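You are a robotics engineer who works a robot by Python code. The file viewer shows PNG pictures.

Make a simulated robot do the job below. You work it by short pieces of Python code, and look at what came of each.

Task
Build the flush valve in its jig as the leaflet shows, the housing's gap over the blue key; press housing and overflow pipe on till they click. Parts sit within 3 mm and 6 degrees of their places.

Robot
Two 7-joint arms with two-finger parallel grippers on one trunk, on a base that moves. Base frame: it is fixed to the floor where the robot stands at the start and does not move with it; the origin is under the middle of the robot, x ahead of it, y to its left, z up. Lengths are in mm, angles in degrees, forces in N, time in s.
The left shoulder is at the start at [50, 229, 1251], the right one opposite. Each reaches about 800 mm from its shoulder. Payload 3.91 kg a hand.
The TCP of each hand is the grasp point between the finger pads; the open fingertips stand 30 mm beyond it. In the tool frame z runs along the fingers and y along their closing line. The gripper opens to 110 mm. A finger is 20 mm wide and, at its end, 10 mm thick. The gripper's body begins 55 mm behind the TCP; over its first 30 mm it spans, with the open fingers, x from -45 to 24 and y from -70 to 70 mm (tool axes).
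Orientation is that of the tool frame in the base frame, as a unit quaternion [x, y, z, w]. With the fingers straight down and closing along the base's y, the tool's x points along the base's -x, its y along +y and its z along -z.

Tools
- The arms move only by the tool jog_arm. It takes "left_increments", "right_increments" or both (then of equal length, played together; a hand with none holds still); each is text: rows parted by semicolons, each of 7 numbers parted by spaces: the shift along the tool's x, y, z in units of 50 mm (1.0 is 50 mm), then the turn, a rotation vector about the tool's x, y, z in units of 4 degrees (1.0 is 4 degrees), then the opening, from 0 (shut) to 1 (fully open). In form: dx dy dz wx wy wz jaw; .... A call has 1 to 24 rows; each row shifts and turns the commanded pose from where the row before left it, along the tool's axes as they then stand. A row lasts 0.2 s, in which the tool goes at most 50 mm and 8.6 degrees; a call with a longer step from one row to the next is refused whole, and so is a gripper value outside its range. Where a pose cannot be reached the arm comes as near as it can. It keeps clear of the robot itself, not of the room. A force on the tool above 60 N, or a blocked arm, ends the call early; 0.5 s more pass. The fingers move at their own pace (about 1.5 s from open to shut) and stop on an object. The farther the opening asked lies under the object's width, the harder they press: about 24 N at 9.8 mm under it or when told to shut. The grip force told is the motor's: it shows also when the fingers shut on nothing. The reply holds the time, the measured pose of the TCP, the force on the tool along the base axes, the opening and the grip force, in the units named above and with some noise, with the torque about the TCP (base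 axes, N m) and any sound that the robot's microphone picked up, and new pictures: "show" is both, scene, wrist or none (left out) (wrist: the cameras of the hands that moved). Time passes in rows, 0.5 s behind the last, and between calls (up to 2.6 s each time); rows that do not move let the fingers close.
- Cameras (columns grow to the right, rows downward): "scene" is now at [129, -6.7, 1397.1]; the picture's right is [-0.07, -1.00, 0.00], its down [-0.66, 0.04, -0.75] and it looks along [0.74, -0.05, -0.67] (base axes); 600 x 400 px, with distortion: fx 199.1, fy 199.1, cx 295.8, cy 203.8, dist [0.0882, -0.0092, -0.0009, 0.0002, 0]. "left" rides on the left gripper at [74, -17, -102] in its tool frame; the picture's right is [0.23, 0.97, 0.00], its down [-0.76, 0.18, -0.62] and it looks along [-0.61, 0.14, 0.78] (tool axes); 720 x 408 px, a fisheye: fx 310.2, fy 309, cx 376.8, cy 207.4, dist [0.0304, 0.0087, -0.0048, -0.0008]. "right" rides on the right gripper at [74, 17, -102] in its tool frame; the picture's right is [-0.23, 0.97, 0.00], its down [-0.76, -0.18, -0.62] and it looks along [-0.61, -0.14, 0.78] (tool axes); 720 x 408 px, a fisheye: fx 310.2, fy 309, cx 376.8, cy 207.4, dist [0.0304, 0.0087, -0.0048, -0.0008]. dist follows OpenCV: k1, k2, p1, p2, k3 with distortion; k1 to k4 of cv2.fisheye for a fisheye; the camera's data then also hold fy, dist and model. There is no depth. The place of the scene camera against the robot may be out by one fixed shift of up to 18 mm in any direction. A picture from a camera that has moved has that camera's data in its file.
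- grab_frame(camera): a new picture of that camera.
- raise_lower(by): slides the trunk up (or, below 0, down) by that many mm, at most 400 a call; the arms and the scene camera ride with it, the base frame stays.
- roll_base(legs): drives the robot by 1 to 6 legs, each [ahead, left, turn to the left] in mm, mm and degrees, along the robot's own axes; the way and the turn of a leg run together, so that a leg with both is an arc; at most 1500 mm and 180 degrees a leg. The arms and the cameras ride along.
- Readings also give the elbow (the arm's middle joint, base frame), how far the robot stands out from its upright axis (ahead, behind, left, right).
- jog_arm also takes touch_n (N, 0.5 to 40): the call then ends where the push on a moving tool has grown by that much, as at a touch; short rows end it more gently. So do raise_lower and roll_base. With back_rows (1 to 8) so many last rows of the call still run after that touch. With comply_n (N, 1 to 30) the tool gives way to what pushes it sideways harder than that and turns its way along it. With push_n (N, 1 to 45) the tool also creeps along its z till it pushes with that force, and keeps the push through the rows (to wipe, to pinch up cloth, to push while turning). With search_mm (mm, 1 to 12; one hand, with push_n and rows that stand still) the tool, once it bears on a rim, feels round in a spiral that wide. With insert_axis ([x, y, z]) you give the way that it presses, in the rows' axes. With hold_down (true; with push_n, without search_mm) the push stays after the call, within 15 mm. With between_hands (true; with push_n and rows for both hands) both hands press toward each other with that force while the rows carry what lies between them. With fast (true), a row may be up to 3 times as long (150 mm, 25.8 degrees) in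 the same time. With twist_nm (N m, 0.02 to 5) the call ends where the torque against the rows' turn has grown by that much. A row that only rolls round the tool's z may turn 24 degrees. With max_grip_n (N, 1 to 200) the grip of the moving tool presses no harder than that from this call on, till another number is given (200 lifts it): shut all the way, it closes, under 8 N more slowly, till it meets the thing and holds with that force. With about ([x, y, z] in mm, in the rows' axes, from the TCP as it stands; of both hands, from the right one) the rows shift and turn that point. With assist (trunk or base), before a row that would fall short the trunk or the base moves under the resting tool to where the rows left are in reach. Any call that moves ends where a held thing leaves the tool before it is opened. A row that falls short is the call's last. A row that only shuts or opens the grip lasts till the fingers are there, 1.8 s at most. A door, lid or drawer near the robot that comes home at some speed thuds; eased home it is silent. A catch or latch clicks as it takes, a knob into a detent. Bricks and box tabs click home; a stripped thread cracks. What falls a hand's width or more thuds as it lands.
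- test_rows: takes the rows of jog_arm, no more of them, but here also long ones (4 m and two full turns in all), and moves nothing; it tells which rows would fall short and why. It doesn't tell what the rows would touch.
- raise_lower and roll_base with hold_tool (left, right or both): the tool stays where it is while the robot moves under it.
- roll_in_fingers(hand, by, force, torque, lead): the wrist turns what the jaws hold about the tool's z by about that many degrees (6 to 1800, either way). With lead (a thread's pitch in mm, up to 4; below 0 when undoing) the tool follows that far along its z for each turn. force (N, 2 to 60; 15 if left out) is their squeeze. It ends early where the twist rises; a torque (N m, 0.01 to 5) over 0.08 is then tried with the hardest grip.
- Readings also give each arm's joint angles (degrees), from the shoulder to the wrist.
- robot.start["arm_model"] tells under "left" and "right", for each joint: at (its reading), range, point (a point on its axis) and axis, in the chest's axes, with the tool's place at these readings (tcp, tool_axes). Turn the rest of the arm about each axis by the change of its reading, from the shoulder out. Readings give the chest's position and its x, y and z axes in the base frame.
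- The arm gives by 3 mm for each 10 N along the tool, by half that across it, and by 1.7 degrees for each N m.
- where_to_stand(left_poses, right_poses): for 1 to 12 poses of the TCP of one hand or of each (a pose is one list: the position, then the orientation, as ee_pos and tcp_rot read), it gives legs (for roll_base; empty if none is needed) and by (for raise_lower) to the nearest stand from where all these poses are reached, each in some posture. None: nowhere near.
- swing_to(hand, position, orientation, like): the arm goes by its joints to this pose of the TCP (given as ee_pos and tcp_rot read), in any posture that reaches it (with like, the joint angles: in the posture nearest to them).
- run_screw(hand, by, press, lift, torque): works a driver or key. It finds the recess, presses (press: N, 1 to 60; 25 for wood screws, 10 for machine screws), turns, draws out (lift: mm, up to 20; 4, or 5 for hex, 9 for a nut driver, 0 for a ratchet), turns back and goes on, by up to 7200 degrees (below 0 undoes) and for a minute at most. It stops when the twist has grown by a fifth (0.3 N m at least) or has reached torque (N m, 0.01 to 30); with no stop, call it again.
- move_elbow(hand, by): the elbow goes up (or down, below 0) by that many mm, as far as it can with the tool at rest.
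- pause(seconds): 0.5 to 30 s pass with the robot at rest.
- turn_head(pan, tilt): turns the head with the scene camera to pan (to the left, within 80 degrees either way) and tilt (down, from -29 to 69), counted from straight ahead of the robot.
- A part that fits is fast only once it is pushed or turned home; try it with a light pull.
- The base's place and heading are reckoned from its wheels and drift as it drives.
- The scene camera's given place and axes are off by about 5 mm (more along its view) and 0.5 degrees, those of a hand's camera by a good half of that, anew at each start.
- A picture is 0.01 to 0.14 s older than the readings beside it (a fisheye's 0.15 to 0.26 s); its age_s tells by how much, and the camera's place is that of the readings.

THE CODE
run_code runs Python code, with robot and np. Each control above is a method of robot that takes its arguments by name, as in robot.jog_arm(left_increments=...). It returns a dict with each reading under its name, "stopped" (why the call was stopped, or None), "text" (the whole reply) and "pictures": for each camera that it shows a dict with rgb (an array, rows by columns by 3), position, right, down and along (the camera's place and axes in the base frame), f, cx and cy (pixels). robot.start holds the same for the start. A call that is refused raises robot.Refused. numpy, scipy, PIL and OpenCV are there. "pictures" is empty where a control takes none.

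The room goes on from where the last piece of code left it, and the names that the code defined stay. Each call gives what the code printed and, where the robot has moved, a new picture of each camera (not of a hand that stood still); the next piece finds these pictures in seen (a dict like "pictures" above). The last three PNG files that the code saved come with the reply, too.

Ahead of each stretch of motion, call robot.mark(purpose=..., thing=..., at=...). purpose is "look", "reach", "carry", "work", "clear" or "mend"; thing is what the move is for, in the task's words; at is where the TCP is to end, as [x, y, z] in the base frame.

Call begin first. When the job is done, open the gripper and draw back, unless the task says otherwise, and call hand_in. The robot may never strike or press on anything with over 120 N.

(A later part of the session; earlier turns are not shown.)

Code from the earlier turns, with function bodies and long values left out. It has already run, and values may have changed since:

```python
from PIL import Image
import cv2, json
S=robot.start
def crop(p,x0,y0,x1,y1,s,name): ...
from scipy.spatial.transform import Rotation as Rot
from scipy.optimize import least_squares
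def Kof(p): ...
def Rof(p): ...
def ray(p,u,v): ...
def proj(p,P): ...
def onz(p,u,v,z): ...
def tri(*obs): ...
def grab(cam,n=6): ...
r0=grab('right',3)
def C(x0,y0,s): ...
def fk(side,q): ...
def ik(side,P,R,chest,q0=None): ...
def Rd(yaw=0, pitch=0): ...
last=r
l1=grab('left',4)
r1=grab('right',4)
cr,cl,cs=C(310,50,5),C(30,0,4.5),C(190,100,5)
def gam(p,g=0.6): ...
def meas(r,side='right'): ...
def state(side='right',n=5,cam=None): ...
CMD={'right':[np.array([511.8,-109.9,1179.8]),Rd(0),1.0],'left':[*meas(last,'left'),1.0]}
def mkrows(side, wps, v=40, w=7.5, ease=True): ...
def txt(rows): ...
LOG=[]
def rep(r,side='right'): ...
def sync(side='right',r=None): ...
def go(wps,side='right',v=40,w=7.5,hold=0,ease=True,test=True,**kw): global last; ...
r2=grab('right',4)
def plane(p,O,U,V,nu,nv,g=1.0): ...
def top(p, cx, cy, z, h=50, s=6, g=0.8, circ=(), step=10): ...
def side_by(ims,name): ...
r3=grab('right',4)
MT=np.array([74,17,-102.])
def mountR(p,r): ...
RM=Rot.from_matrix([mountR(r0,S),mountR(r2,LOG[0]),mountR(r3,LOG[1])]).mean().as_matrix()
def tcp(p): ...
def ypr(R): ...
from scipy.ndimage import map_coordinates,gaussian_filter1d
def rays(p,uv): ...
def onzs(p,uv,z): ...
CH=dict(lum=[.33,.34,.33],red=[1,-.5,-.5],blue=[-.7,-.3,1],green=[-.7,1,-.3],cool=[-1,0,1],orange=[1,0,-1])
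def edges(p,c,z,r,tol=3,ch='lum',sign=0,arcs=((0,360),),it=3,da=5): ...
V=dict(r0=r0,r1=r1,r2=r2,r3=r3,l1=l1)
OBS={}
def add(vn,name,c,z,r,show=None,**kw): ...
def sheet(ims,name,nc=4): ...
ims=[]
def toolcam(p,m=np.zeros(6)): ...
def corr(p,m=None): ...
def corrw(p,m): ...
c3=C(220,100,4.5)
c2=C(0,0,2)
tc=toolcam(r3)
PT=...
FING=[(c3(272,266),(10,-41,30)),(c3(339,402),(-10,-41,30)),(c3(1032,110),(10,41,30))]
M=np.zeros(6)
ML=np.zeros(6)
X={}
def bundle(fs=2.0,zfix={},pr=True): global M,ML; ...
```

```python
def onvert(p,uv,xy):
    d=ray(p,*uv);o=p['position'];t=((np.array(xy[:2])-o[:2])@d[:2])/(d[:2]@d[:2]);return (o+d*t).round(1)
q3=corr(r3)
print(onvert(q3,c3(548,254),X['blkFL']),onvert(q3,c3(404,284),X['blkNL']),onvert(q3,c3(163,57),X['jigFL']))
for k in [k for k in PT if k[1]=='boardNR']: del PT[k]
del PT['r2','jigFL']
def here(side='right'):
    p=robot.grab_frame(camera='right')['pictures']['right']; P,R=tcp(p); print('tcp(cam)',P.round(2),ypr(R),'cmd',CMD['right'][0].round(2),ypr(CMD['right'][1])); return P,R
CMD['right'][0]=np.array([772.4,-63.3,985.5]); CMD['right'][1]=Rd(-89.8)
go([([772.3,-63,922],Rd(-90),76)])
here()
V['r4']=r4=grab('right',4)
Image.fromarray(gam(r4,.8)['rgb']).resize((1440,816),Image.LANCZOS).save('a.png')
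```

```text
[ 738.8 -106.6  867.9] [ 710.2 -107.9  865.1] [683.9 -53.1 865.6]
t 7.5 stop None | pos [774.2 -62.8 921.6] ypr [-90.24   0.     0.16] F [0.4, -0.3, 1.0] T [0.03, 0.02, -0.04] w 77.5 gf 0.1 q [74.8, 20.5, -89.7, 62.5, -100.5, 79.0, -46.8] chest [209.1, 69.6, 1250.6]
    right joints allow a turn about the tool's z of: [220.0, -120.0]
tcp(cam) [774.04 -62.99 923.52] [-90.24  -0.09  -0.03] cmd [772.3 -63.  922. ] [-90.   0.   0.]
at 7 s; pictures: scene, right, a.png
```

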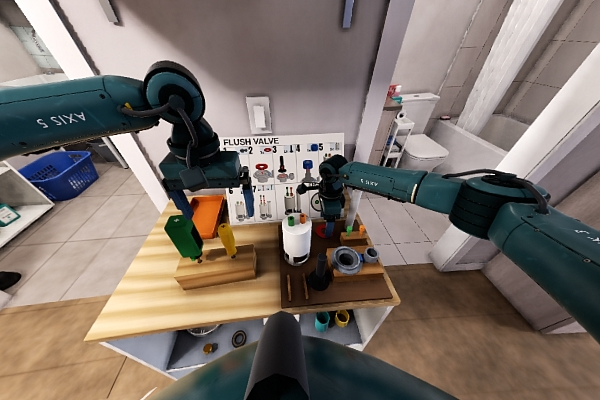

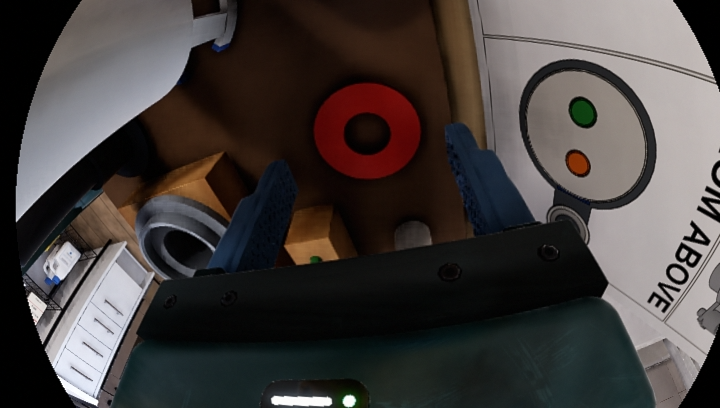

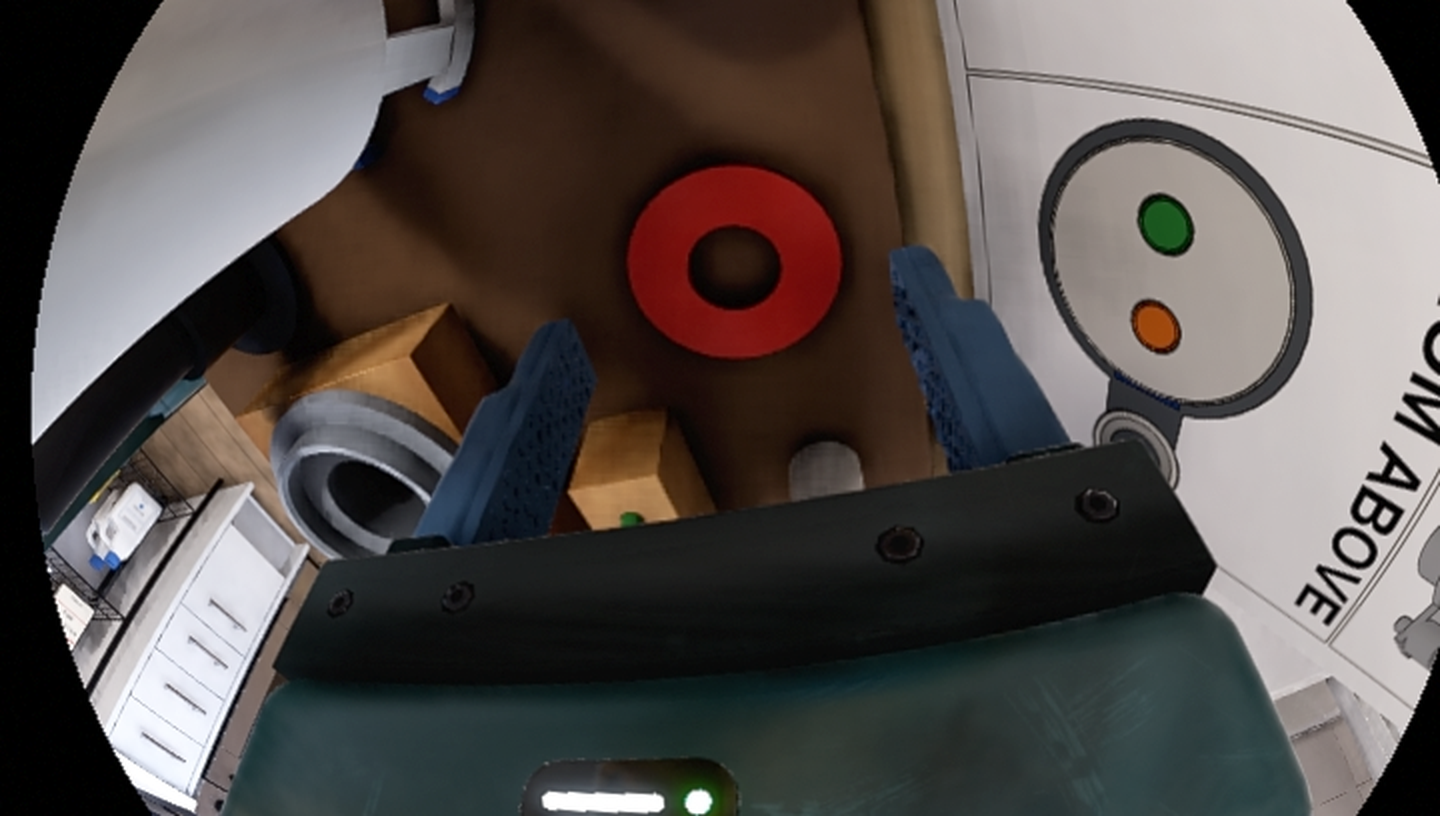

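```python
CMD['right'][0]=np.array([773.9,-63.7,921.5]); CMD['right'][1]=Rd(-90.2)
def addc(vn,name,c=None,**kw):
    p=corr(V[vn]) if vn[0]=='r' else corrw(V[vn],ML); c=X[name] if c is None else c
    e=edges(p,c[:2],c[2],c[3],**kw); OBS[vn,name]=e; print(vn,name,e['c'],round(e['r'],2),round(e['rms'],2),e['n'])
    h=e['r']*1.35; return top(p,*e['c'],c[2],h,150/h,circ=[(*e['c'],e['r'])])
ims=[addc('r4','seal_o',ch='red',sign=-1),addc('r4','seal_i',ch='red',sign=1),addc('r4','seat',sign=1,arcs=((40,230),))]
ims+=[addc('r2','rim',[641,-98,907,34],sign=-1,tol=1.5),addc('r1','rim',[641,-98,907,34],sign=-1,tol=1.5,arcs=((100,260),)),addc('r3','rim',[641,-98,907,34],sign=-1,tol=1.5,arcs=((20,110),(160,230))),addc('r4','rim',[641,-98,907,34],sign=-1,tol=1.5,arcs=((20,110),(160,230)))]
sheet(ims,'a.png')
PT['r4','blkFL']=c2(656,473);PT['r4','blkNL']=c2(568,490);PT['r4','jigFL']=c2(410,357)
PT['r4','jigFLb']=c2(451,303);PT['r3','jigFLb']=c3(163,57);PT['r4','blkFLb']=c2(667,409);PT['r3','blkFLb']=c3(548,254)
bundle()
crop(gam(r4,.6),160,0,440,190,5,'b.png')
```

```text
r4 seal_o [773.891 -62.046] 28.98 0.09 (72, 72)
r4 seal_i [773.911 -62.016] 12.72 0.1 (72, 72)
r4 seat [642.9   -97.504] 19.47 0.27 (38, 38)
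r2 rim [640.768 -98.675] 35.0 0.2 (70, 72)
r1 rim [641.598 -97.322] 34.1 0.28 (31, 32)
r3 rim [638.328 -99.381] 34.59 0.17 (32, 32)
r4 rim [640.693 -97.632] 32.34 0.2 (25, 32)
M [ 2.836  1.233 -2.675 -0.531 -0.805 -0.624] [0.872 0.866 1.415 0.085 0.09  0.153]
ML [-3.744  4.402  2.318  0.041 -0.56  -0.189] cost 104.51884518575845
rim [637.75 -95.42 910.23  34.1 ] [0.5 0.5 1.3]
seal_i [772.15 -58.93 871.62  13.03] [0.6 0.6 1.4]
seal_o [772.16 -58.96 871.74  29.89] [0.6 0.6 1.4]
seat [638.35 -95.35 901.99  19.63] [0.5 0.5 1.3]
sock_i [ 640.54 -163.06  924.81   13.21] [0.4 0.5 1.4]
blkFL [ 738.22 -103.91  899.96]
blkFLb [ 737.83 -104.87  868.08]
blkNL [ 708.55 -105.01  899.65]
boardFR [ 825.51 -187.17  864.4 ]
grod [ 723.37 -121.18  936.92]
jigFL [681.69 -49.5  896.05]
jigFLb [678.39 -51.7  859.93]
orod [ 725.51 -162.43  933.75]
stemtop [599.17 -13.71 975.51]
('r1', 'seal_o') [0.3  0.27]; ('r1', 'seal_i') [ 0.26 -0.14]; ('r2', 'seal_o') [0.52 0.4 ]; ('r2', 'seal_i') [ 0.44 -0.04]; ('r3', 'seal_o') [ 0.56 -0.08]; ('r3', 'seal_i') [ 0.55 -0.01]; ('r1', 'seat') [0.21 0.05]; ('r2', 'seat') [0.25 0.21]; ('r3', 'seat') [ 0.21 -0.07]; ('r1', 'sock_i') [ 0.28 -0.05]; ('r2', 'sock_i') [0.31 0.17]; ('l1', 'seat') [ 0.07 -0.1 ]; ('l1', 'sock_i') [ 0.12 -0.22]; ('r4', 'seal_o') [ 0.36 -0.18]; ('r4', 'seal_i') [0.37 0.07]; ('r4', 'seat') [ 0.43 -0.07]; ('r2', 'rim') [0.41 1.21]; ('r1', 'rim') [ 0.26 -0.12]; ('r3', 'rim') [1.01 0.5 ]; ('r4', 'rim') [ 0.97 -1.62]; ('r1', 'jigFL') [-0.16 -0.12]; ('r3', 'jigFL') [-0.06 -0.12]; ('l1', 'jigFL') [0.54 0.21]; ('r1', 'blkNL') [-0.1   0.37]; ('r3', 'blkNL') [ 0.47 -1.27]; ('r2', 'blkNL') [-0.49  0.08]; ('l1', 'blkNL') [-0.07  0.05]; ('r1', 'blkFL') [ 0.45 -0.46]; ('r3', 'blkFL') [ 0.22 -0.38]; ('r2', 'blkFL') [-0.37 -0.3 ]; ('l1', 'blkFL') [-0.01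  0.12]; ('r1', 'grod') [ 0.66 -0.29]; ('r3', 'grod') [ 0.07 -0.37]; ('r2', 'grod') [-0.2   0.33]; ('l1', 'grod') [-1.14  0.06]; ('r1', 'orod') [ 0.06 -0.6 ]; ('r2', 'orod') [0.13 0.11]; ('l1', 'orod') [-0.18  0.17]; ('r1', 'stemtop') [2.09 0.15]; ('r3', 'stemtop') [0.41 0.27]; ('l1', 'stemtop') [ 0.08 -0.32]; ('r1', 'boardFR') [-0.05  0.09]; ('r3', 'boardFR') [-0.04 -0.04]; ('r4', 'blkFL') [0.13 0.59]; ('r4', 'blkNL') [-0.36  0.3 ]; ('r4', 'jigFL') [0.02 0.27]; ('r4', 'jigFLb') [0.03 0.02]; ('r3', 'jigFLb') [-0.04 -0.03]; ('r4', 'blkFLb') [-0.32 -0.06]; ('r3', 'blkFLb') [0.41 0.09]; (10, -41, 30) [8.57 1.03]; (-10, -41, 30) [7.11 1.4 ]; (10, 41, 30) [1.15 2.66]
at 7 s; pictures: a.png, b.png
```

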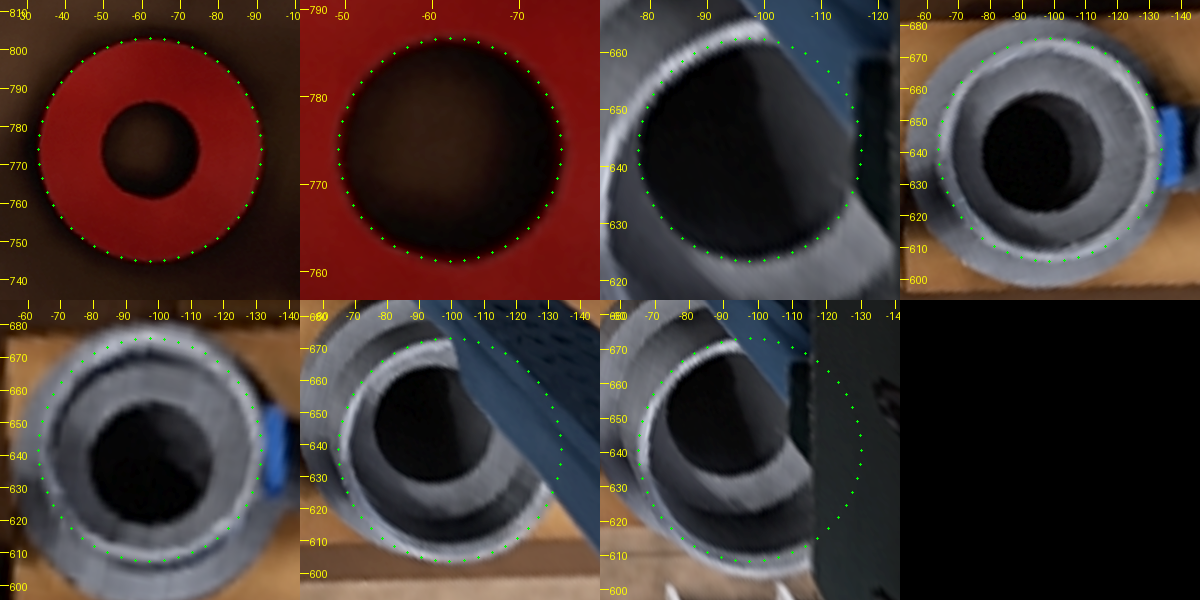

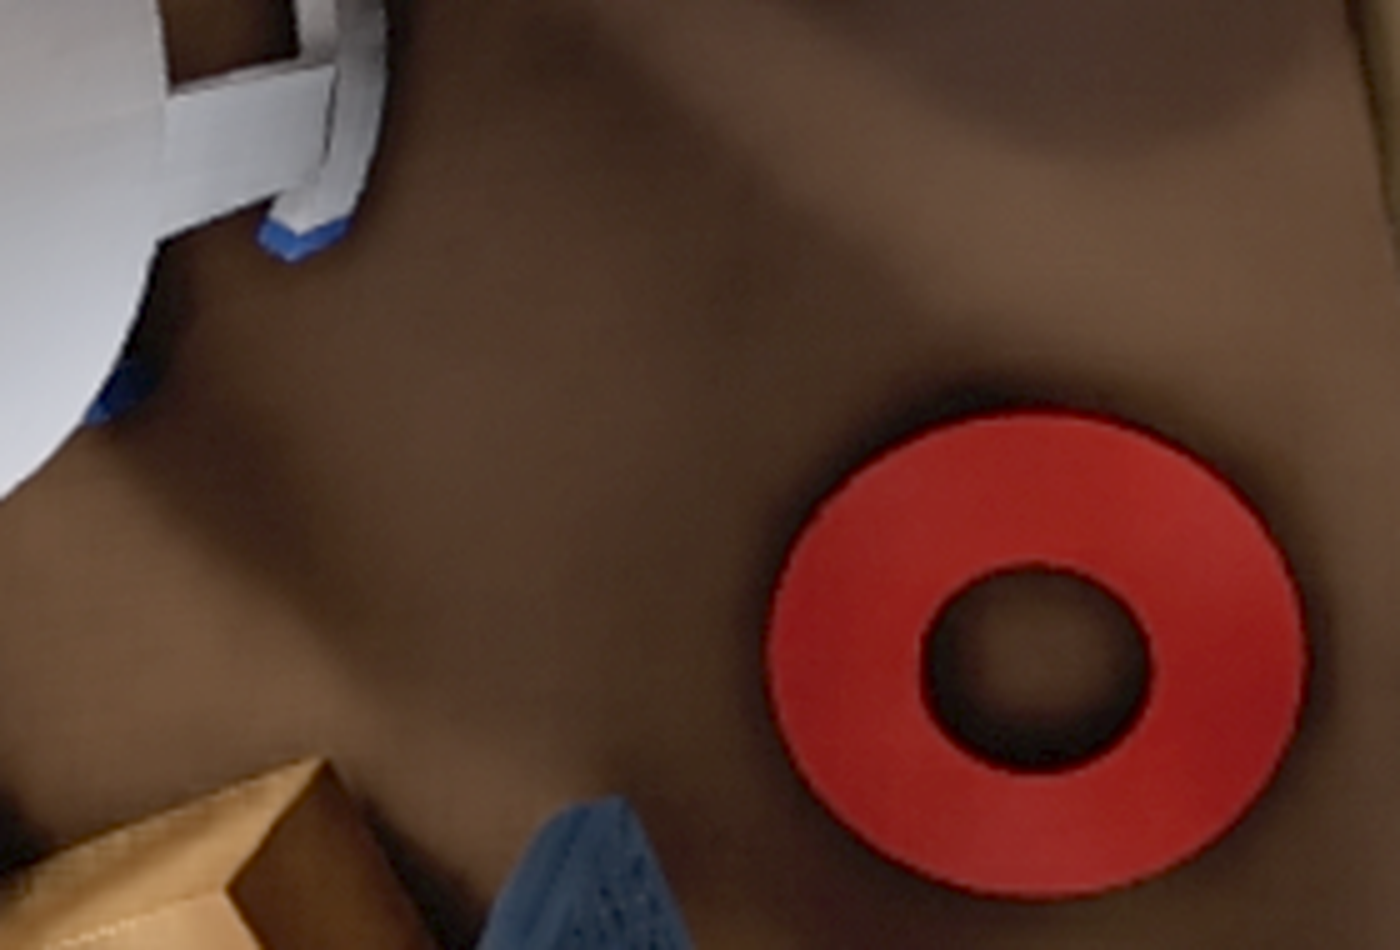

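```python
print(tcp(seen['right'])[0],ypr(tcp(seen['right'])[1])); here()
for k in [k for k in OBS if k[1]=='rim']: del OBS[k]
DV={}
def cam(vn): 
    return corrw(corr(V[vn]),DV.get(vn,np.zeros(6))) if vn[0]=='r' else corrw(V[vn],ML)
def bundle(fs=1.5,zfix={},pr=False,sp=.6,sr=.1):
    global M,ML
    cn=sorted({k[1] for k in OBS}); pn=sorted({k[1] for k in PT}); x0=[*M,*ML]
    vs=sorted({k[0] for k in list(OBS)+list(PT)}); rv=[v for v in vs if v[0]=='r']
    for n in cn:
        e=[v for k,v in OBS.items() if k[1]==n][-1]; x0+=list(X.get(n,[*e['c'],e['z'],e['r']]))
    for n in pn: x0+=list(tri(*[(cam(k[0]),*v) for k,v in PT.items() if k[1]==n])[0])
    o=len(x0); x0+=[0]*(6*len(rv))
    RY={k:rays(V[k[0]],e['uv']) for k,e in OBS.items()}; cache={}
    def cam_(n,x):
        key=(n,x[:6].tobytes(),x[o+6*rv.index(n):][:6].tobytes()) if n[0]=='r' else (n,x[6:12].tobytes())
        if key not in cache: cache[key]=corrw(corr(V[n],x[:6]),x[o+6*rv.index(n):][:6]) if n[0]=='r' else corrw(V[n],x[6:12])
        return cache[key]
    def f(x,det=False):
        cams={n:cam_(n,x) for n in vs}
        res=[x[:3]/2.5,x[3:6]/.3,x[6:9]/3,x[9:12]/.35,x[o:]/np.tile([sp]*3+[sr]*3,len(rv))]; D={}
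        for k,e in OBS.items():
            c=x[12+4*cn.index(k[1]):][:4]; p=cams[k[0]]; d=RY[k]@np.array([p['right'],p['down'],p['along']]); t=(c[2]-p['position'][2])/d[:,2]
            Q=p['position']+d*t[:,None]; er=(np.hypot(Q[:,0]-c[0],Q[:,1]-c[1])-c[3])/t*310
            mu=er.mean(); res+=[(er-mu)/.15*np.sqrt(2/len(er)),[mu/.3]]; D[k]=(round(er.std(),2),round(mu,2))
        for k,uv in PT.items():
            P=x[12+4*len(cn)+3*pn.index(k[1]):][:3]; er=proj(cams[k[0]],P)[0]-uv; res.append(er/.4); D[k]=er.round(2)
        for uv,P in FING:
            er=proj(toolcam(r3,x[:6]),P)[0]-uv; res.append(er/fs); D[P]=er.round(2)
        for n,(z,sg) in zfix.items(): res.append([((x[12+4*cn.index(n)+2] if n in cn else x[12+4*len(cn)+3*pn.index(n)+2])-z)/sg])
        return D if det else np.concatenate(res)
    s=least_squares(f,x0,loss='soft_l1',f_scale=1.5,max_nfev=30); x=s.x; M=x[:6]; ML=x[6:12]; sd=np.sqrt(np.diag(np.linalg.pinv(s.jac.T@s.jac)))
    print('M',M,sd[:6]); print('ML',ML,'cost',s.cost)
    for i,n in enumerate(cn): X[n]=x[12+4*i:][:4]; print(n,X[n].round(2),sd[12+4*i:][:3].round(1))
    for i,n in enumerate(pn): X[n]=x[12+4*len(cn)+3*i:][:3]; print(n,X[n].round(2))
    for i,n in enumerate(rv): DV[n]=x[o+6*i:][:6]; print(n,DV[n].round(2))
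    if pr: print('; '.join('%s %s'%(k,np.array(v)) for k,v in f(x,True).items() if pr>1 or np.abs(v).max()>.5))
M=np.zeros(6);ML=np.zeros(6)
bundle(pr=1)
```

```text
[774.043 -62.987 923.524] [-90.24  -0.09  -0.03]
tcp(cam) [774.04 -62.99 923.52] [-90.24  -0.09  -0.03] cmd [773.9 -63.7 921.5] [-90.2   0.    0. ]
M [-2.913  4.745  2.111  0.167 -0.273 -0.186] [0.828 0.656 1.162 0.144 0.151 0.185]
ML [-1.044  0.632 -0.606  0.168 -0.336 -0.266] cost 43.55356246782842
seal_i [772.52 -62.84 865.97  13.02] [0.7 0.8 1.6]
seal_o [772.49 -62.84 866.08  29.88] [0.7 0.8 1.6]
seat [639.39 -98.   898.61  19.57] [0.7 0.7 1.2]
sock_i [ 641.25 -164.89  922.1    13.1 ] [0.7 0.7 1.2]
blkFL [ 738.87 -107.31  895.19]
blkFLb [ 738.49 -107.07  864.66]
blkNL [ 709.28 -108.15  895.29]
boardFR [ 825.38 -190.48  858.43]
grod [ 724.56 -124.54  932.11]
jigFL [682.71 -52.6  892.26]
jigFLb [680.61 -53.56 858.89]
orod [ 725.47 -164.49  930.62]
stemtop [600.61 -16.82 972.38]
r1 [-0.09  0.08  0.3   0.05 -0.05  0.01]
r2 [ 0.32 -0.46 -0.55 -0.11  0.05 -0.03]
r3 [ 0.49  0.11  0.27  0.01 -0.03  0.  ]
r4 [-0.8   0.21 -0.05  0.05  0.02  0.02]
('l1', 'jigFL') [0.52 0.21]; ('r3', 'blkNL') [ 0.16 -1.1 ]; ('r3', 'grod') [-0.16 -0.54]; ('l1', 'grod') [-0.88 -0.09]; ('r1', 'stemtop') [1.09 0.07]; ('r4', 'blkFL') [0.47 0.63]; (10, -41, 30) [ 0.95 -0.43]; (-10, -41, 30) [0.55 1.17]; (10, 41, 30) [-0.35 -0.89]
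at 7 s; pictures: none, as the robot has not moved
```

```python
def seq(segs,side='right',hold=0,**kw):
    # segs: list of (pos,R,opening,mm per row), played as one call
    global last
    keep=list(CMD[side]); rows=[]
    for p,R,j,v in segs:
        rw,end=mkrows(side,[(p,R,j)],v,7.5,False); rows+=rw; CMD[side]=end
    rows+=[np.r_[np.zeros(6),end[2]]]*hold
    try: r=robot.jog_arm(**{side+'_increments':txt(rows)},**kw)
    except Exception: CMD[side]=keep; raise
    last=r; LOG.append(r); rep(r,side); return r
seq([([772.3,-63.3,898],None,74,5),([772.3,-63.3,884],None,74,1.0)],touch_n=3)
here()
```

```text
t 11.4 stop stopped in row 17 (right hand): the force on the tool changed by as much as was asked; the commanded pose now lies on the row's line, as far along as the tool got | pos [772.  -63.9 890.6] ypr [-90.08   0.     0.  ] F [-0.7, 0.7, -0.1] T [0.0, 0.04, 0.01] w 74.6 gf 0.0 q [71.9, 19.2, -90.7, 59.6, -101.7, 75.7, -47.8] chest [207.1, 69.3, 1250.0]
    right joints allow a turn about the tool's z of: [220.0, -120.0]
    stopped in row 17 (right hand): the force on the tool changed by as much as was asked; the commanded pose now lies on the row's line, as far along as the tool got
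tcp(cam) [771.46 -63.77 890.75] [-90.17   0.04  -0.02] cmd [772.3 -63.3 884. ] [-90.2   0.    0. ]
at 11 s; pictures: scene, right
```

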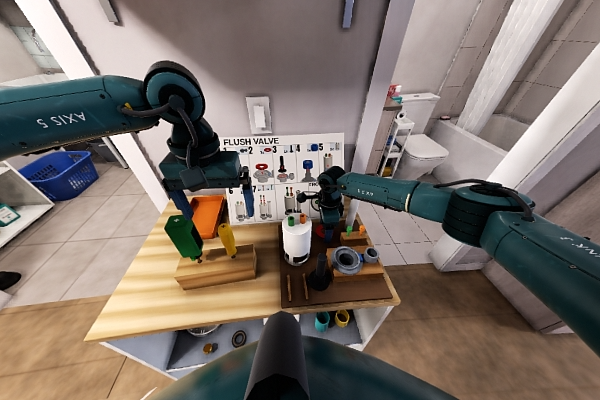

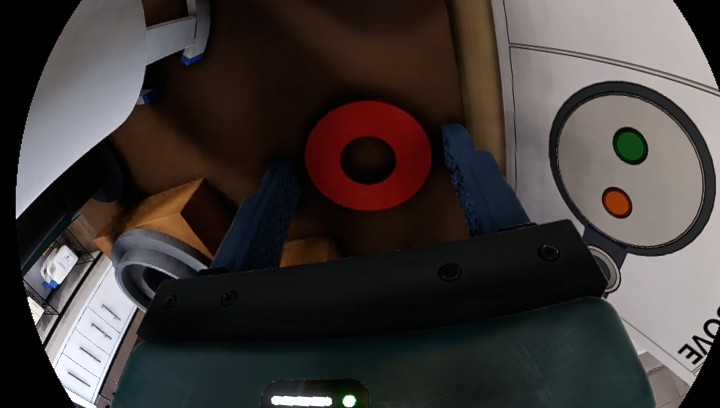

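```python
CMD['right'][0]=np.array([772.3,-63.3,890.2])
V['r5']=r5=grab('right',4)
addc('r5','seal_o',ch='red',sign=-1);addc('r5','seal_i',ch='red',sign=1)
ZF={'blkFLb':(860,1.5),'jigFLb':(860,1),'boardFR':(860,1)}
bundle(zfix=ZF,pr=1)
tc=toolcam(r5,M)
for z in (24,25,26,27):
    Q=onzs(tc,OBS['r5','seal_o']['uv'],z); s=least_squares(lambda x:np.hypot(Q[:,0]-x[0],Q[:,1]-x[1])-x[2],[0,0,30]); print(z,s.x)
l2=grab('left',4)
crop(gam(r5,.45),250,80,500,230,5,'a.png')
side_by([top(cam('r1'),772,-63,866,45,7,g=.45),top(cam('r2'),772,-63,866,45,7,g=.45)],'b.png')
```

```text
r5 seal_o [772.553 -62.58 ] 29.55 0.08 (72, 72)
r5 seal_i [772.542 -62.596] 12.98 0.08 (72, 72)
M [-2.657  4.775  1.642  0.143 -0.283 -0.184] [0.763 0.659 1.018 0.131 0.129 0.183]
ML [-1.158  1.005 -0.342  0.153 -0.347 -0.274] cost 48.57710376572456
seal_i [772.6  -62.7  866.13  13.04] [0.6 0.7 1. ]
seal_o [772.59 -62.71 866.2   29.84] [0.6 0.7 1. ]
seat [639.34 -97.88 898.77  19.58] [0.6 0.6 0.8]
sock_i [ 641.2  -164.83  922.27   13.11] [0.6 0.6 0.9]
blkFL [ 738.91 -107.22  895.37]
blkFLb [ 737.49 -109.14  861.42]
blkNL [ 709.29 -108.05  895.46]
boardFR [ 825.34 -190.02  859.33]
grod [ 724.56 -124.45  932.34]
jigFL [682.7  -52.45 892.42]
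jigFLb [681.11 -53.14 859.83]
orod [ 725.48 -164.43  930.82]
stemtop [600.54 -16.59 972.6 ]
r1 [-0.11  0.07  0.27  0.04 -0.05  0.01]
r2 [ 0.31 -0.5  -0.62 -0.11  0.06 -0.03]
r3 [ 0.47  0.11  0.19 -0.   -0.04 -0.  ]
r4 [-0.77  0.15 -0.18  0.07  0.02  0.02]
r5 [ 0.03  0.08  0.38 -0.01 -0.02  0.  ]
('l1', 'jigFL') [0.53 0.22]; ('r3', 'blkNL') [ 0.17 -1.11]; ('r3', 'grod') [-0.16 -0.54]; ('l1', 'grod') [-0.9  -0.08]; ('r1', 'stemtop') [1.15 0.07]; ('r4', 'blkFL') [0.45 0.64]; (10, -41, 30) [ 1.21 -0.45]; (-10, -41, 30) [0.75 1.04]; (10, 41, 30) [-0.68 -0.83]
24 [ 1.51   1.219 29.507]
25 [ 0.949  1.053 29.745]
26 [ 0.387  0.888 29.982]
27 [-0.174  0.723 30.219]
at 11 s; pictures: a.png, b.png
```

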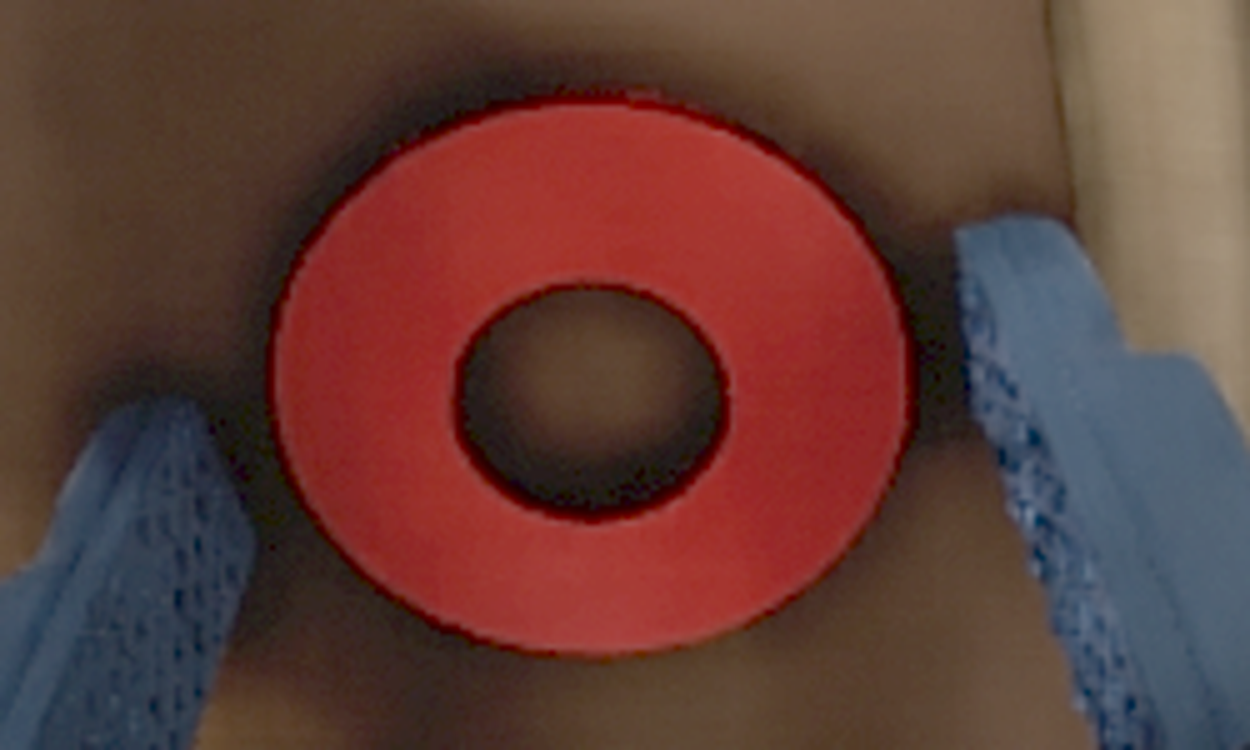

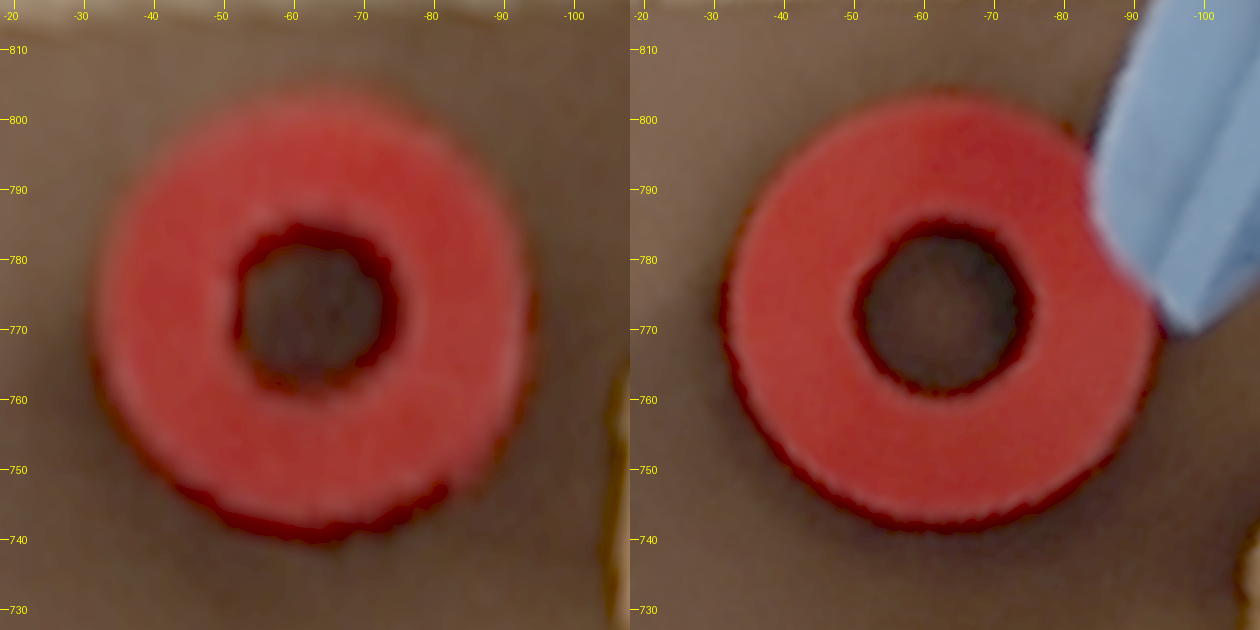

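```python
def grip(w,side='right',**kw):
    global last
    r=robot.jog_arm(**{side+'_increments':'0 0 0 0 0 0 %.4f'%(w/110)},**kw); CMD[side][2]=w/110; last=r; LOG.append(r); rep(r,side); return r
r=robot.jog_arm(right_increments='0.008 0.008 -0.012 0 0 0 0.6727; 0 0 0 0 0 0 0',max_grip_n=12); rep(r); last=r
CMD['right'][0]=np.array([772.7,-62.9,890.8]); CMD['right'][2]=0
r6=grab('right',3); here()
tc=toolcam(r6,M)
e=edges(tc,[0,0],26,30,ch='red',sign=-1); print(e['c'],e['r'],e['rms'])
crop(gam(r6,.55),250,80,500,230,5,'a.png')
```

```text
t 12.4 stop None | pos [773.6 -62.7 890.6] ypr [-90.16   0.08  -0.08] F [-0.4, -0.2, -0.5] T [0.01, 0.0, 0.0] w 59.9 gf 11.2 q [71.9, 19.1, -90.6, 59.3, -101.6, 75.8, -48.0] chest [207.2, 69.3, 1250.1]
    right joints allow a turn about the tool's z of: [220.0, -120.0]
tcp(cam) [771.93 -62.39 889.95] [-90.21   0.02   0.06] cmd [772.7 -62.9 890.8] [-90.2   0.    0. ]
[ 0.406 -0.294] 30.011946898028537 0.09186424240301093
at 12 s; pictures: scene, right, a.png
```

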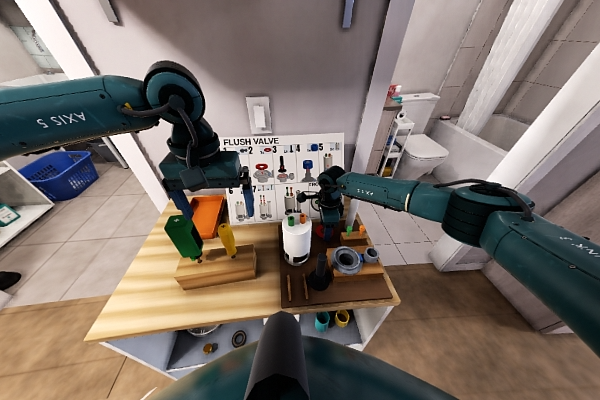

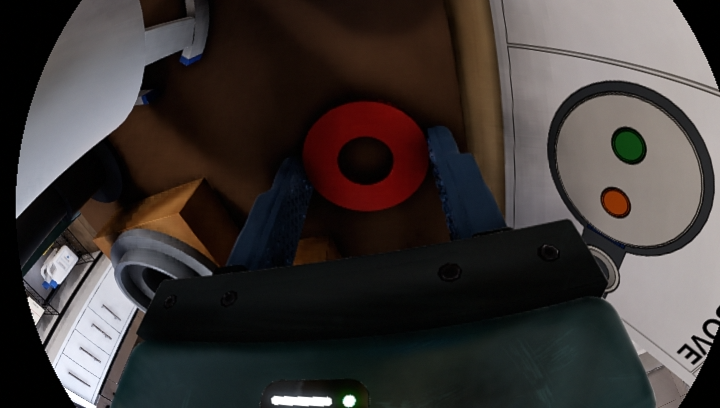

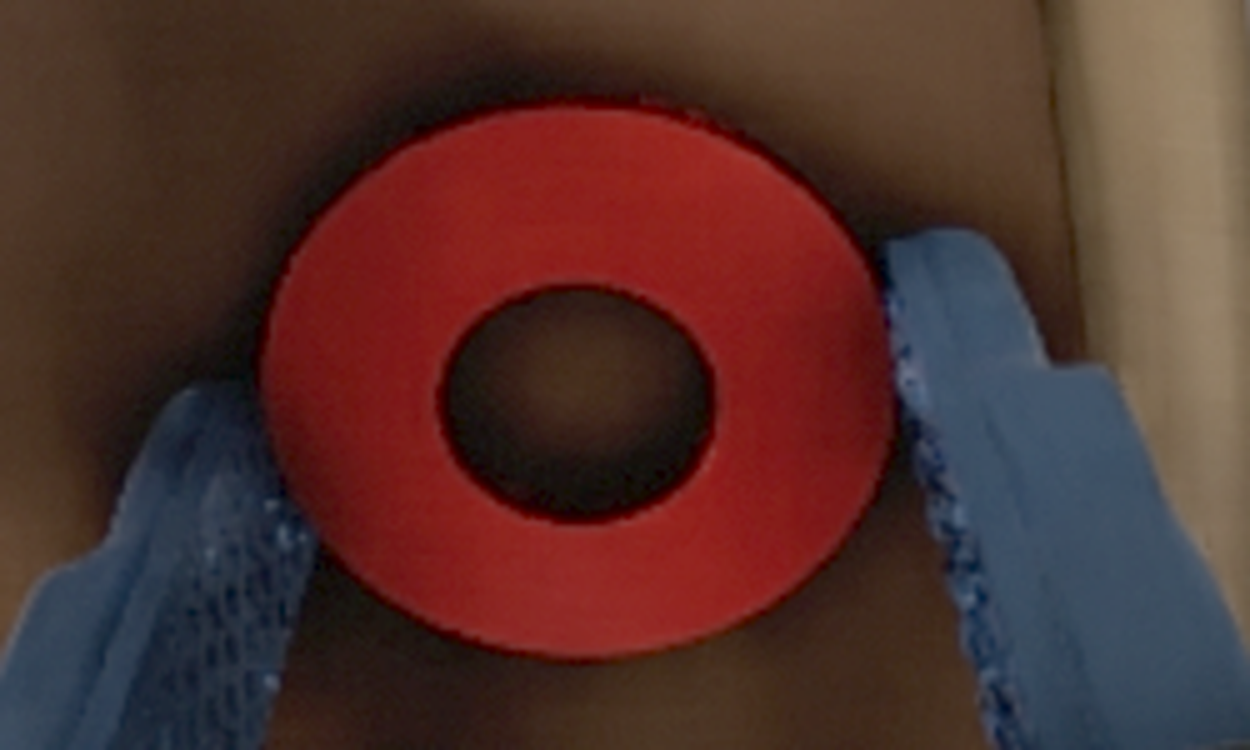

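```python
robot.mark(purpose="carry",thing="red seal",at=[639,-98,937])
go([([768,-63,950],Rd(-90),None),([745,-68,990],Rd(-86),None),([665,-92,990],Rd(-55),None),([641,-97.5,972],Rd(-46),None),([639.3,-98,948],Rd(-45),None)],v=32)
here()
V['r7']=r7=grab('right',4); l7=grab('left',4)
tc=toolcam(r7,M)
e=edges(tc,[0,0],26,30,ch='red',sign=-1); print(e['c'],e['r'],e['rms'])
crop(gam(r7,.8),250,50,500,250,5,'a.png')
crop(l7,50,0,220,130,7,'b.png')
```

```text
t 15.2 stop None | pos [638.9 -98.2 946.6] ypr [-45.13   0.11  -0.04] F [0.5, -0.3, 0.2] T [0.02, -0.01, 0.04] w 59.8 gf 11.5 q [75.4, 42.7, -92.6, 105.3, -103.8, 80.9, -71.0] chest [207.1, 69.1, 1250.1]
    right joints allow a turn about the tool's z of: [250.0, -100.0]
tcp(cam) [639.75 -96.34 948.11] [-44.96   0.07  -0.01] cmd [639.3 -98.  948. ] [-45.   0.   0.]
[ 0.486 -0.281] 30.076613837063803 0.21386720078841104
at 15 s; pictures: scene, right, a.png, b.png
```

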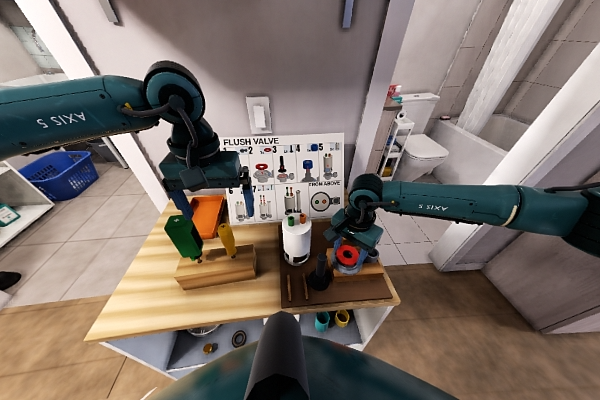

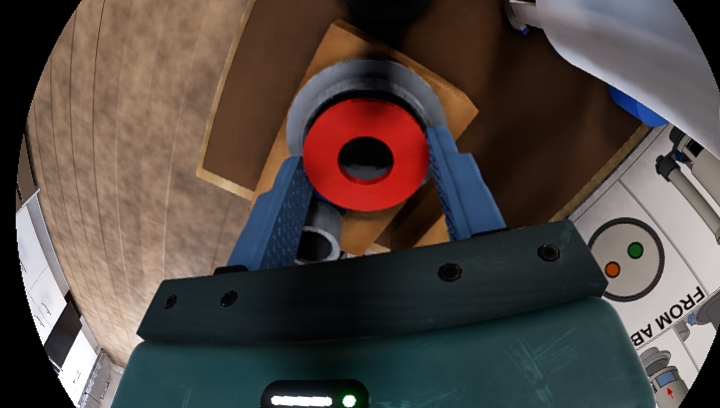

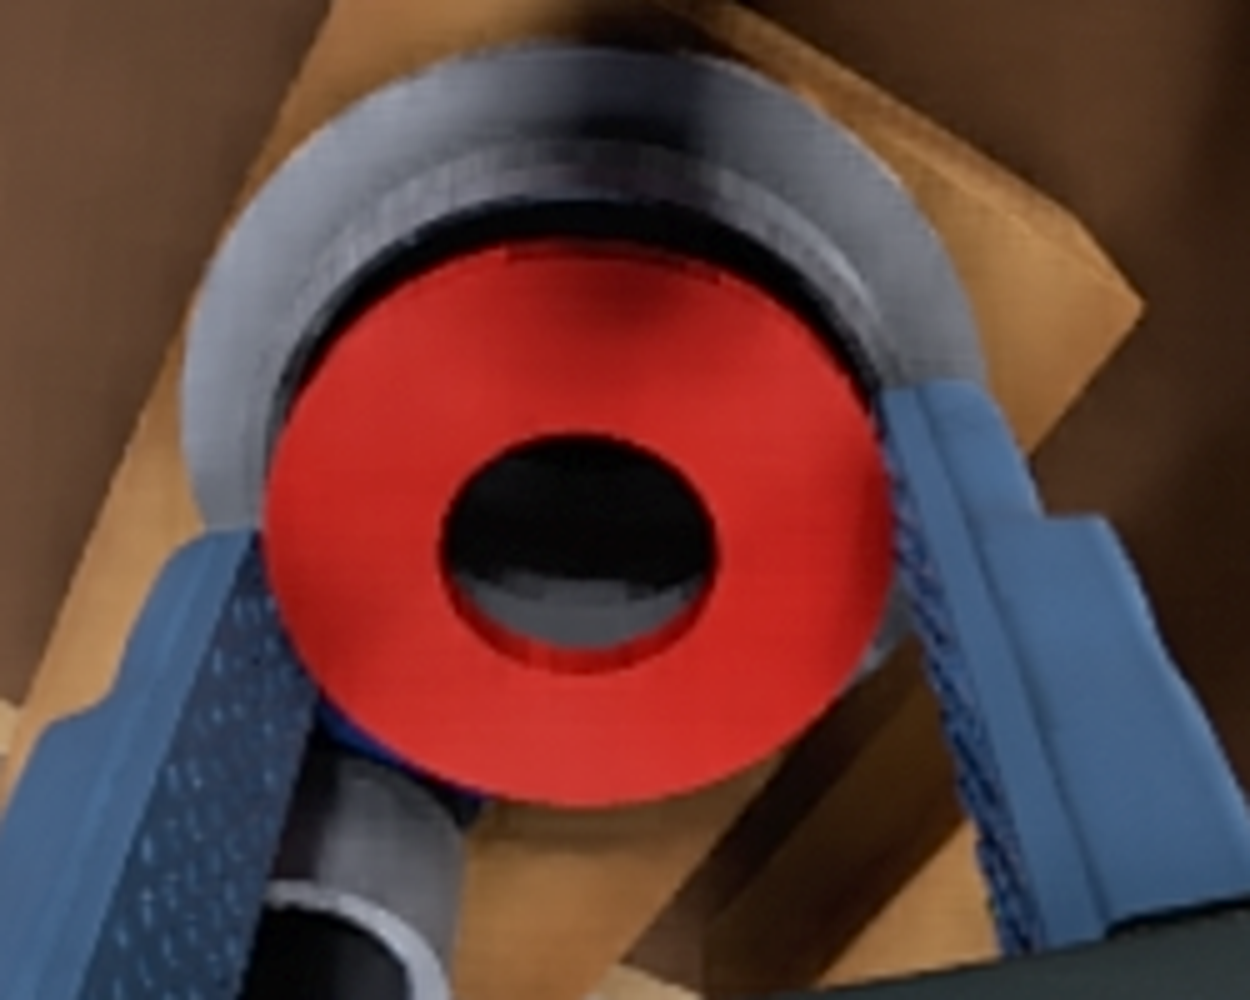

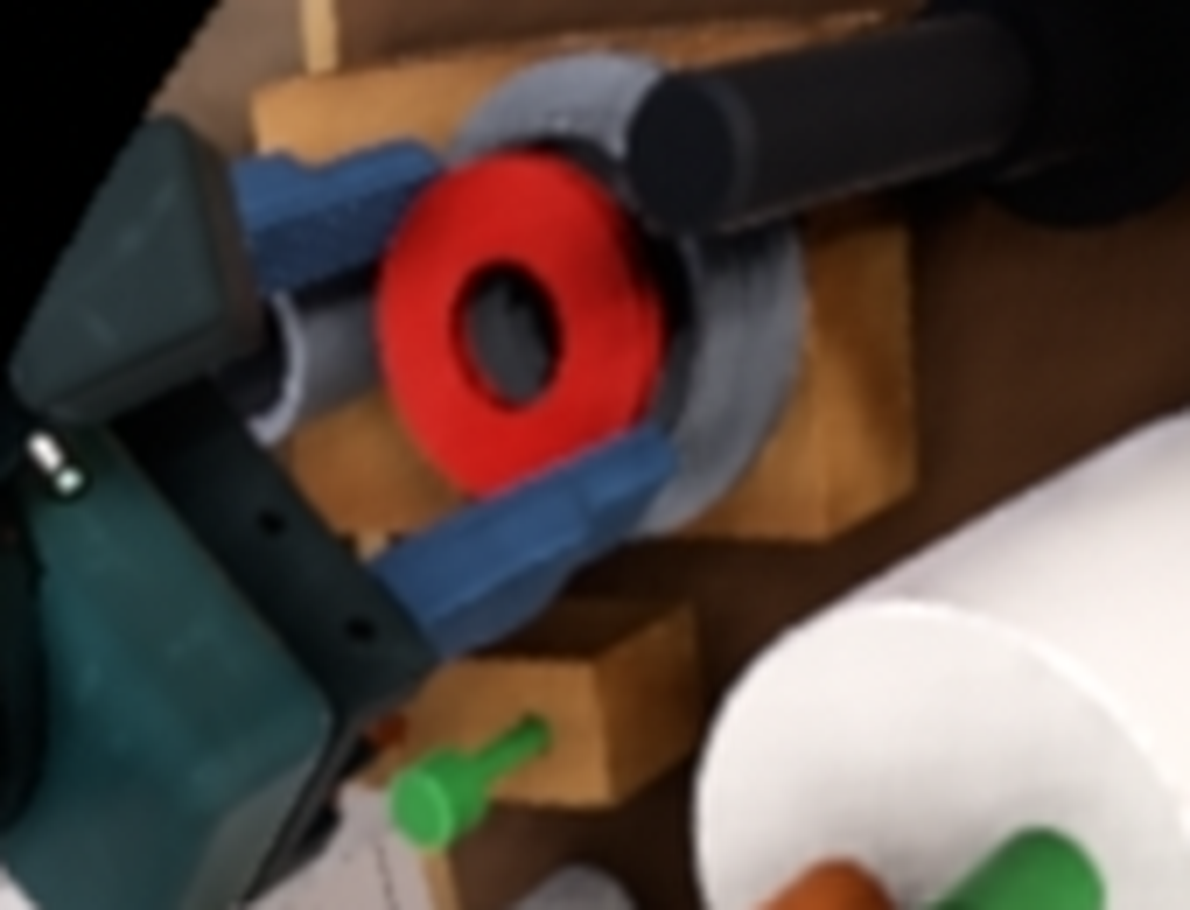

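```python
def near(vn,c,half=60):
    d=cam(vn)['position'][:2]-np.array(c[:2]); a=np.degrees(np.arctan2(d[1],d[0])); return ((a-half,a+half),)
fb=[639.3,-97.9,892.4,43]
ims=[addc(vn,'fl_b',fb,ch='cool',sign=-1,arcs=near(vn,fb,h),tol=2) for vn,h in (('r1',70),('r2',75),('r3',55),('r4',50),('r7',70))]
ims.append(addc('r7','sock_i',sign=1,tol=2,arcs=((20,110),)))
c7=C(250,50,5)
PT['r7','jigFL']=c7(1143,306)
sheet(ims,'a.png')
bundle(zfix=ZF,pr=1)
def tcpv(vn):
    p=cam(vn); R=Rof(p)@(Rot.from_rotvec(np.radians(M[3:])).as_matrix()@RM).T; return p['position']-R@(MT+M[:3]),R
P,R=tcpv('r7'); print(P,'seal',P+R@np.array([.45,-.3,26]))
pl=corrw(l7,ML); print(proj(pl,X['grod']),C(50,0,7)(422,808),proj(pl,X['blkFL']),C(50,0,7)(610,806))
for z in (920,922,924):
    e=edges(pl,[639,-98],z,30,ch='red',sign=-1,arcs=((180,370),)); print(z,e['c'],e['r'],e['rms'])
side_by([top(cam('r7'),639.3,-97.9,906,48,7,circ=[(639.3,-97.9,31),(639.3,-97.9,34)]),top(cam('r2'),639.3,-97.9,906,48,7,circ=[(639.3,-97.9,31),(639.3,-97.9,34)])],'b.png')
```

```text
r1 fl_b [639.545 -98.149] 43.41 0.07 (28, 28)
r2 fl_b [639.662 -97.851] 44.32 0.17 (30, 30)
r3 fl_b [636.863 -99.977] 45.94 0.29 (18, 22)
r4 fl_b [641.312 -95.846] 40.57 0.19 (18, 20)
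r7 fl_b [639.889 -98.001] 44.66 0.26 (28, 28)
r7 sock_i [ 640.959 -163.333] 13.22 0.12 (18, 18)
M [-2.948  4.796  1.413  0.144 -0.167 -0.139] [0.739 0.65  0.996 0.128 0.128 0.181]
ML [-1.197  0.549 -0.642  0.225 -0.368 -0.29 ] cost 110.63261978911908
fl_b [639.36 -97.57 893.56  43.82] [0.6 0.6 0.9]
seal_i [772.48 -62.43 865.87  13.05] [0.6 0.7 1. ]
seal_o [772.47 -62.43 865.93  29.85] [0.6 0.7 1. ]
seat [639.21 -97.53 898.71  19.49] [0.6 0.6 0.8]
sock_i [ 641.09 -164.59  921.83   13.18] [0.6 0.6 0.9]
blkFL [ 738.8  -107.01  895.1 ]
blkFLb [ 737.38 -108.84  861.1 ]
blkNL [ 709.2  -107.85  895.21]
boardFR [ 825.08 -189.74  859.1 ]
grod [ 724.37 -124.2   932.18]
jigFL [682.53 -52.01 892.36]
jigFLb [681.04 -52.76 859.94]
orod [ 725.34 -164.22  930.45]
stemtop [600.45 -16.23 972.72]
r1 [-0.17  0.2   0.35  0.09 -0.09  0.02]
r2 [ 0.45 -0.4  -0.86 -0.1   0.05 -0.05]
r3 [ 0.48  0.33  0.13 -0.01 -0.03 -0.03]
r4 [-0.91 -0.16  0.05  0.32  0.04  0.14]
r5 [-0.01  0.41  0.2   0.01 -0.02 -0.  ]
r7 [ 0.04 -0.41  0.08 -0.05 -0.02 -0.06]
('r3', 'fl_b') [0.54 0.46]; ('r4', 'fl_b') [ 0.94 -0.06]; ('r7', 'fl_b') [0.6  0.02]; ('l1', 'jigFL') [0.64 0.21]; ('r3', 'blkNL') [ 0.36 -1.1 ]; ('r3', 'grod') [-0.16 -0.58]; ('l1', 'grod') [-0.94 -0.02]; ('r1', 'orod') [ 0.   -0.52]; ('r1', 'stemtop') [1.2  0.06]; ('r4', 'blkFL') [0.26 0.59]; ('r4', 'jigFL') [-0.15 -0.66]; ('r7', 'jigFL') [-0.26  1.38]; (10, -41, 30) [ 1.33 -0.54]; (-10, -41, 30) [0.87 0.98]; (10, 41, 30) [-0.67 -1.01]
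[639.749 -96.882 948.262] seal [639.199 -96.781 922.262]
[[110.703 116.18 ]] (109.78571428571428, 114.92857142857143) [[138.381 115.324]] (136.64285714285714, 114.64285714285714)
920 [ 637.878 -100.305] 30.330654683077572 0.18670629853211484
922 [637.255 -99.332] 29.785798985230205 0.2299262779162175
924 [636.772 -97.607] 29.579343399730174 0.19561187812824712
at 15 s; pictures: a.png, b.png
```

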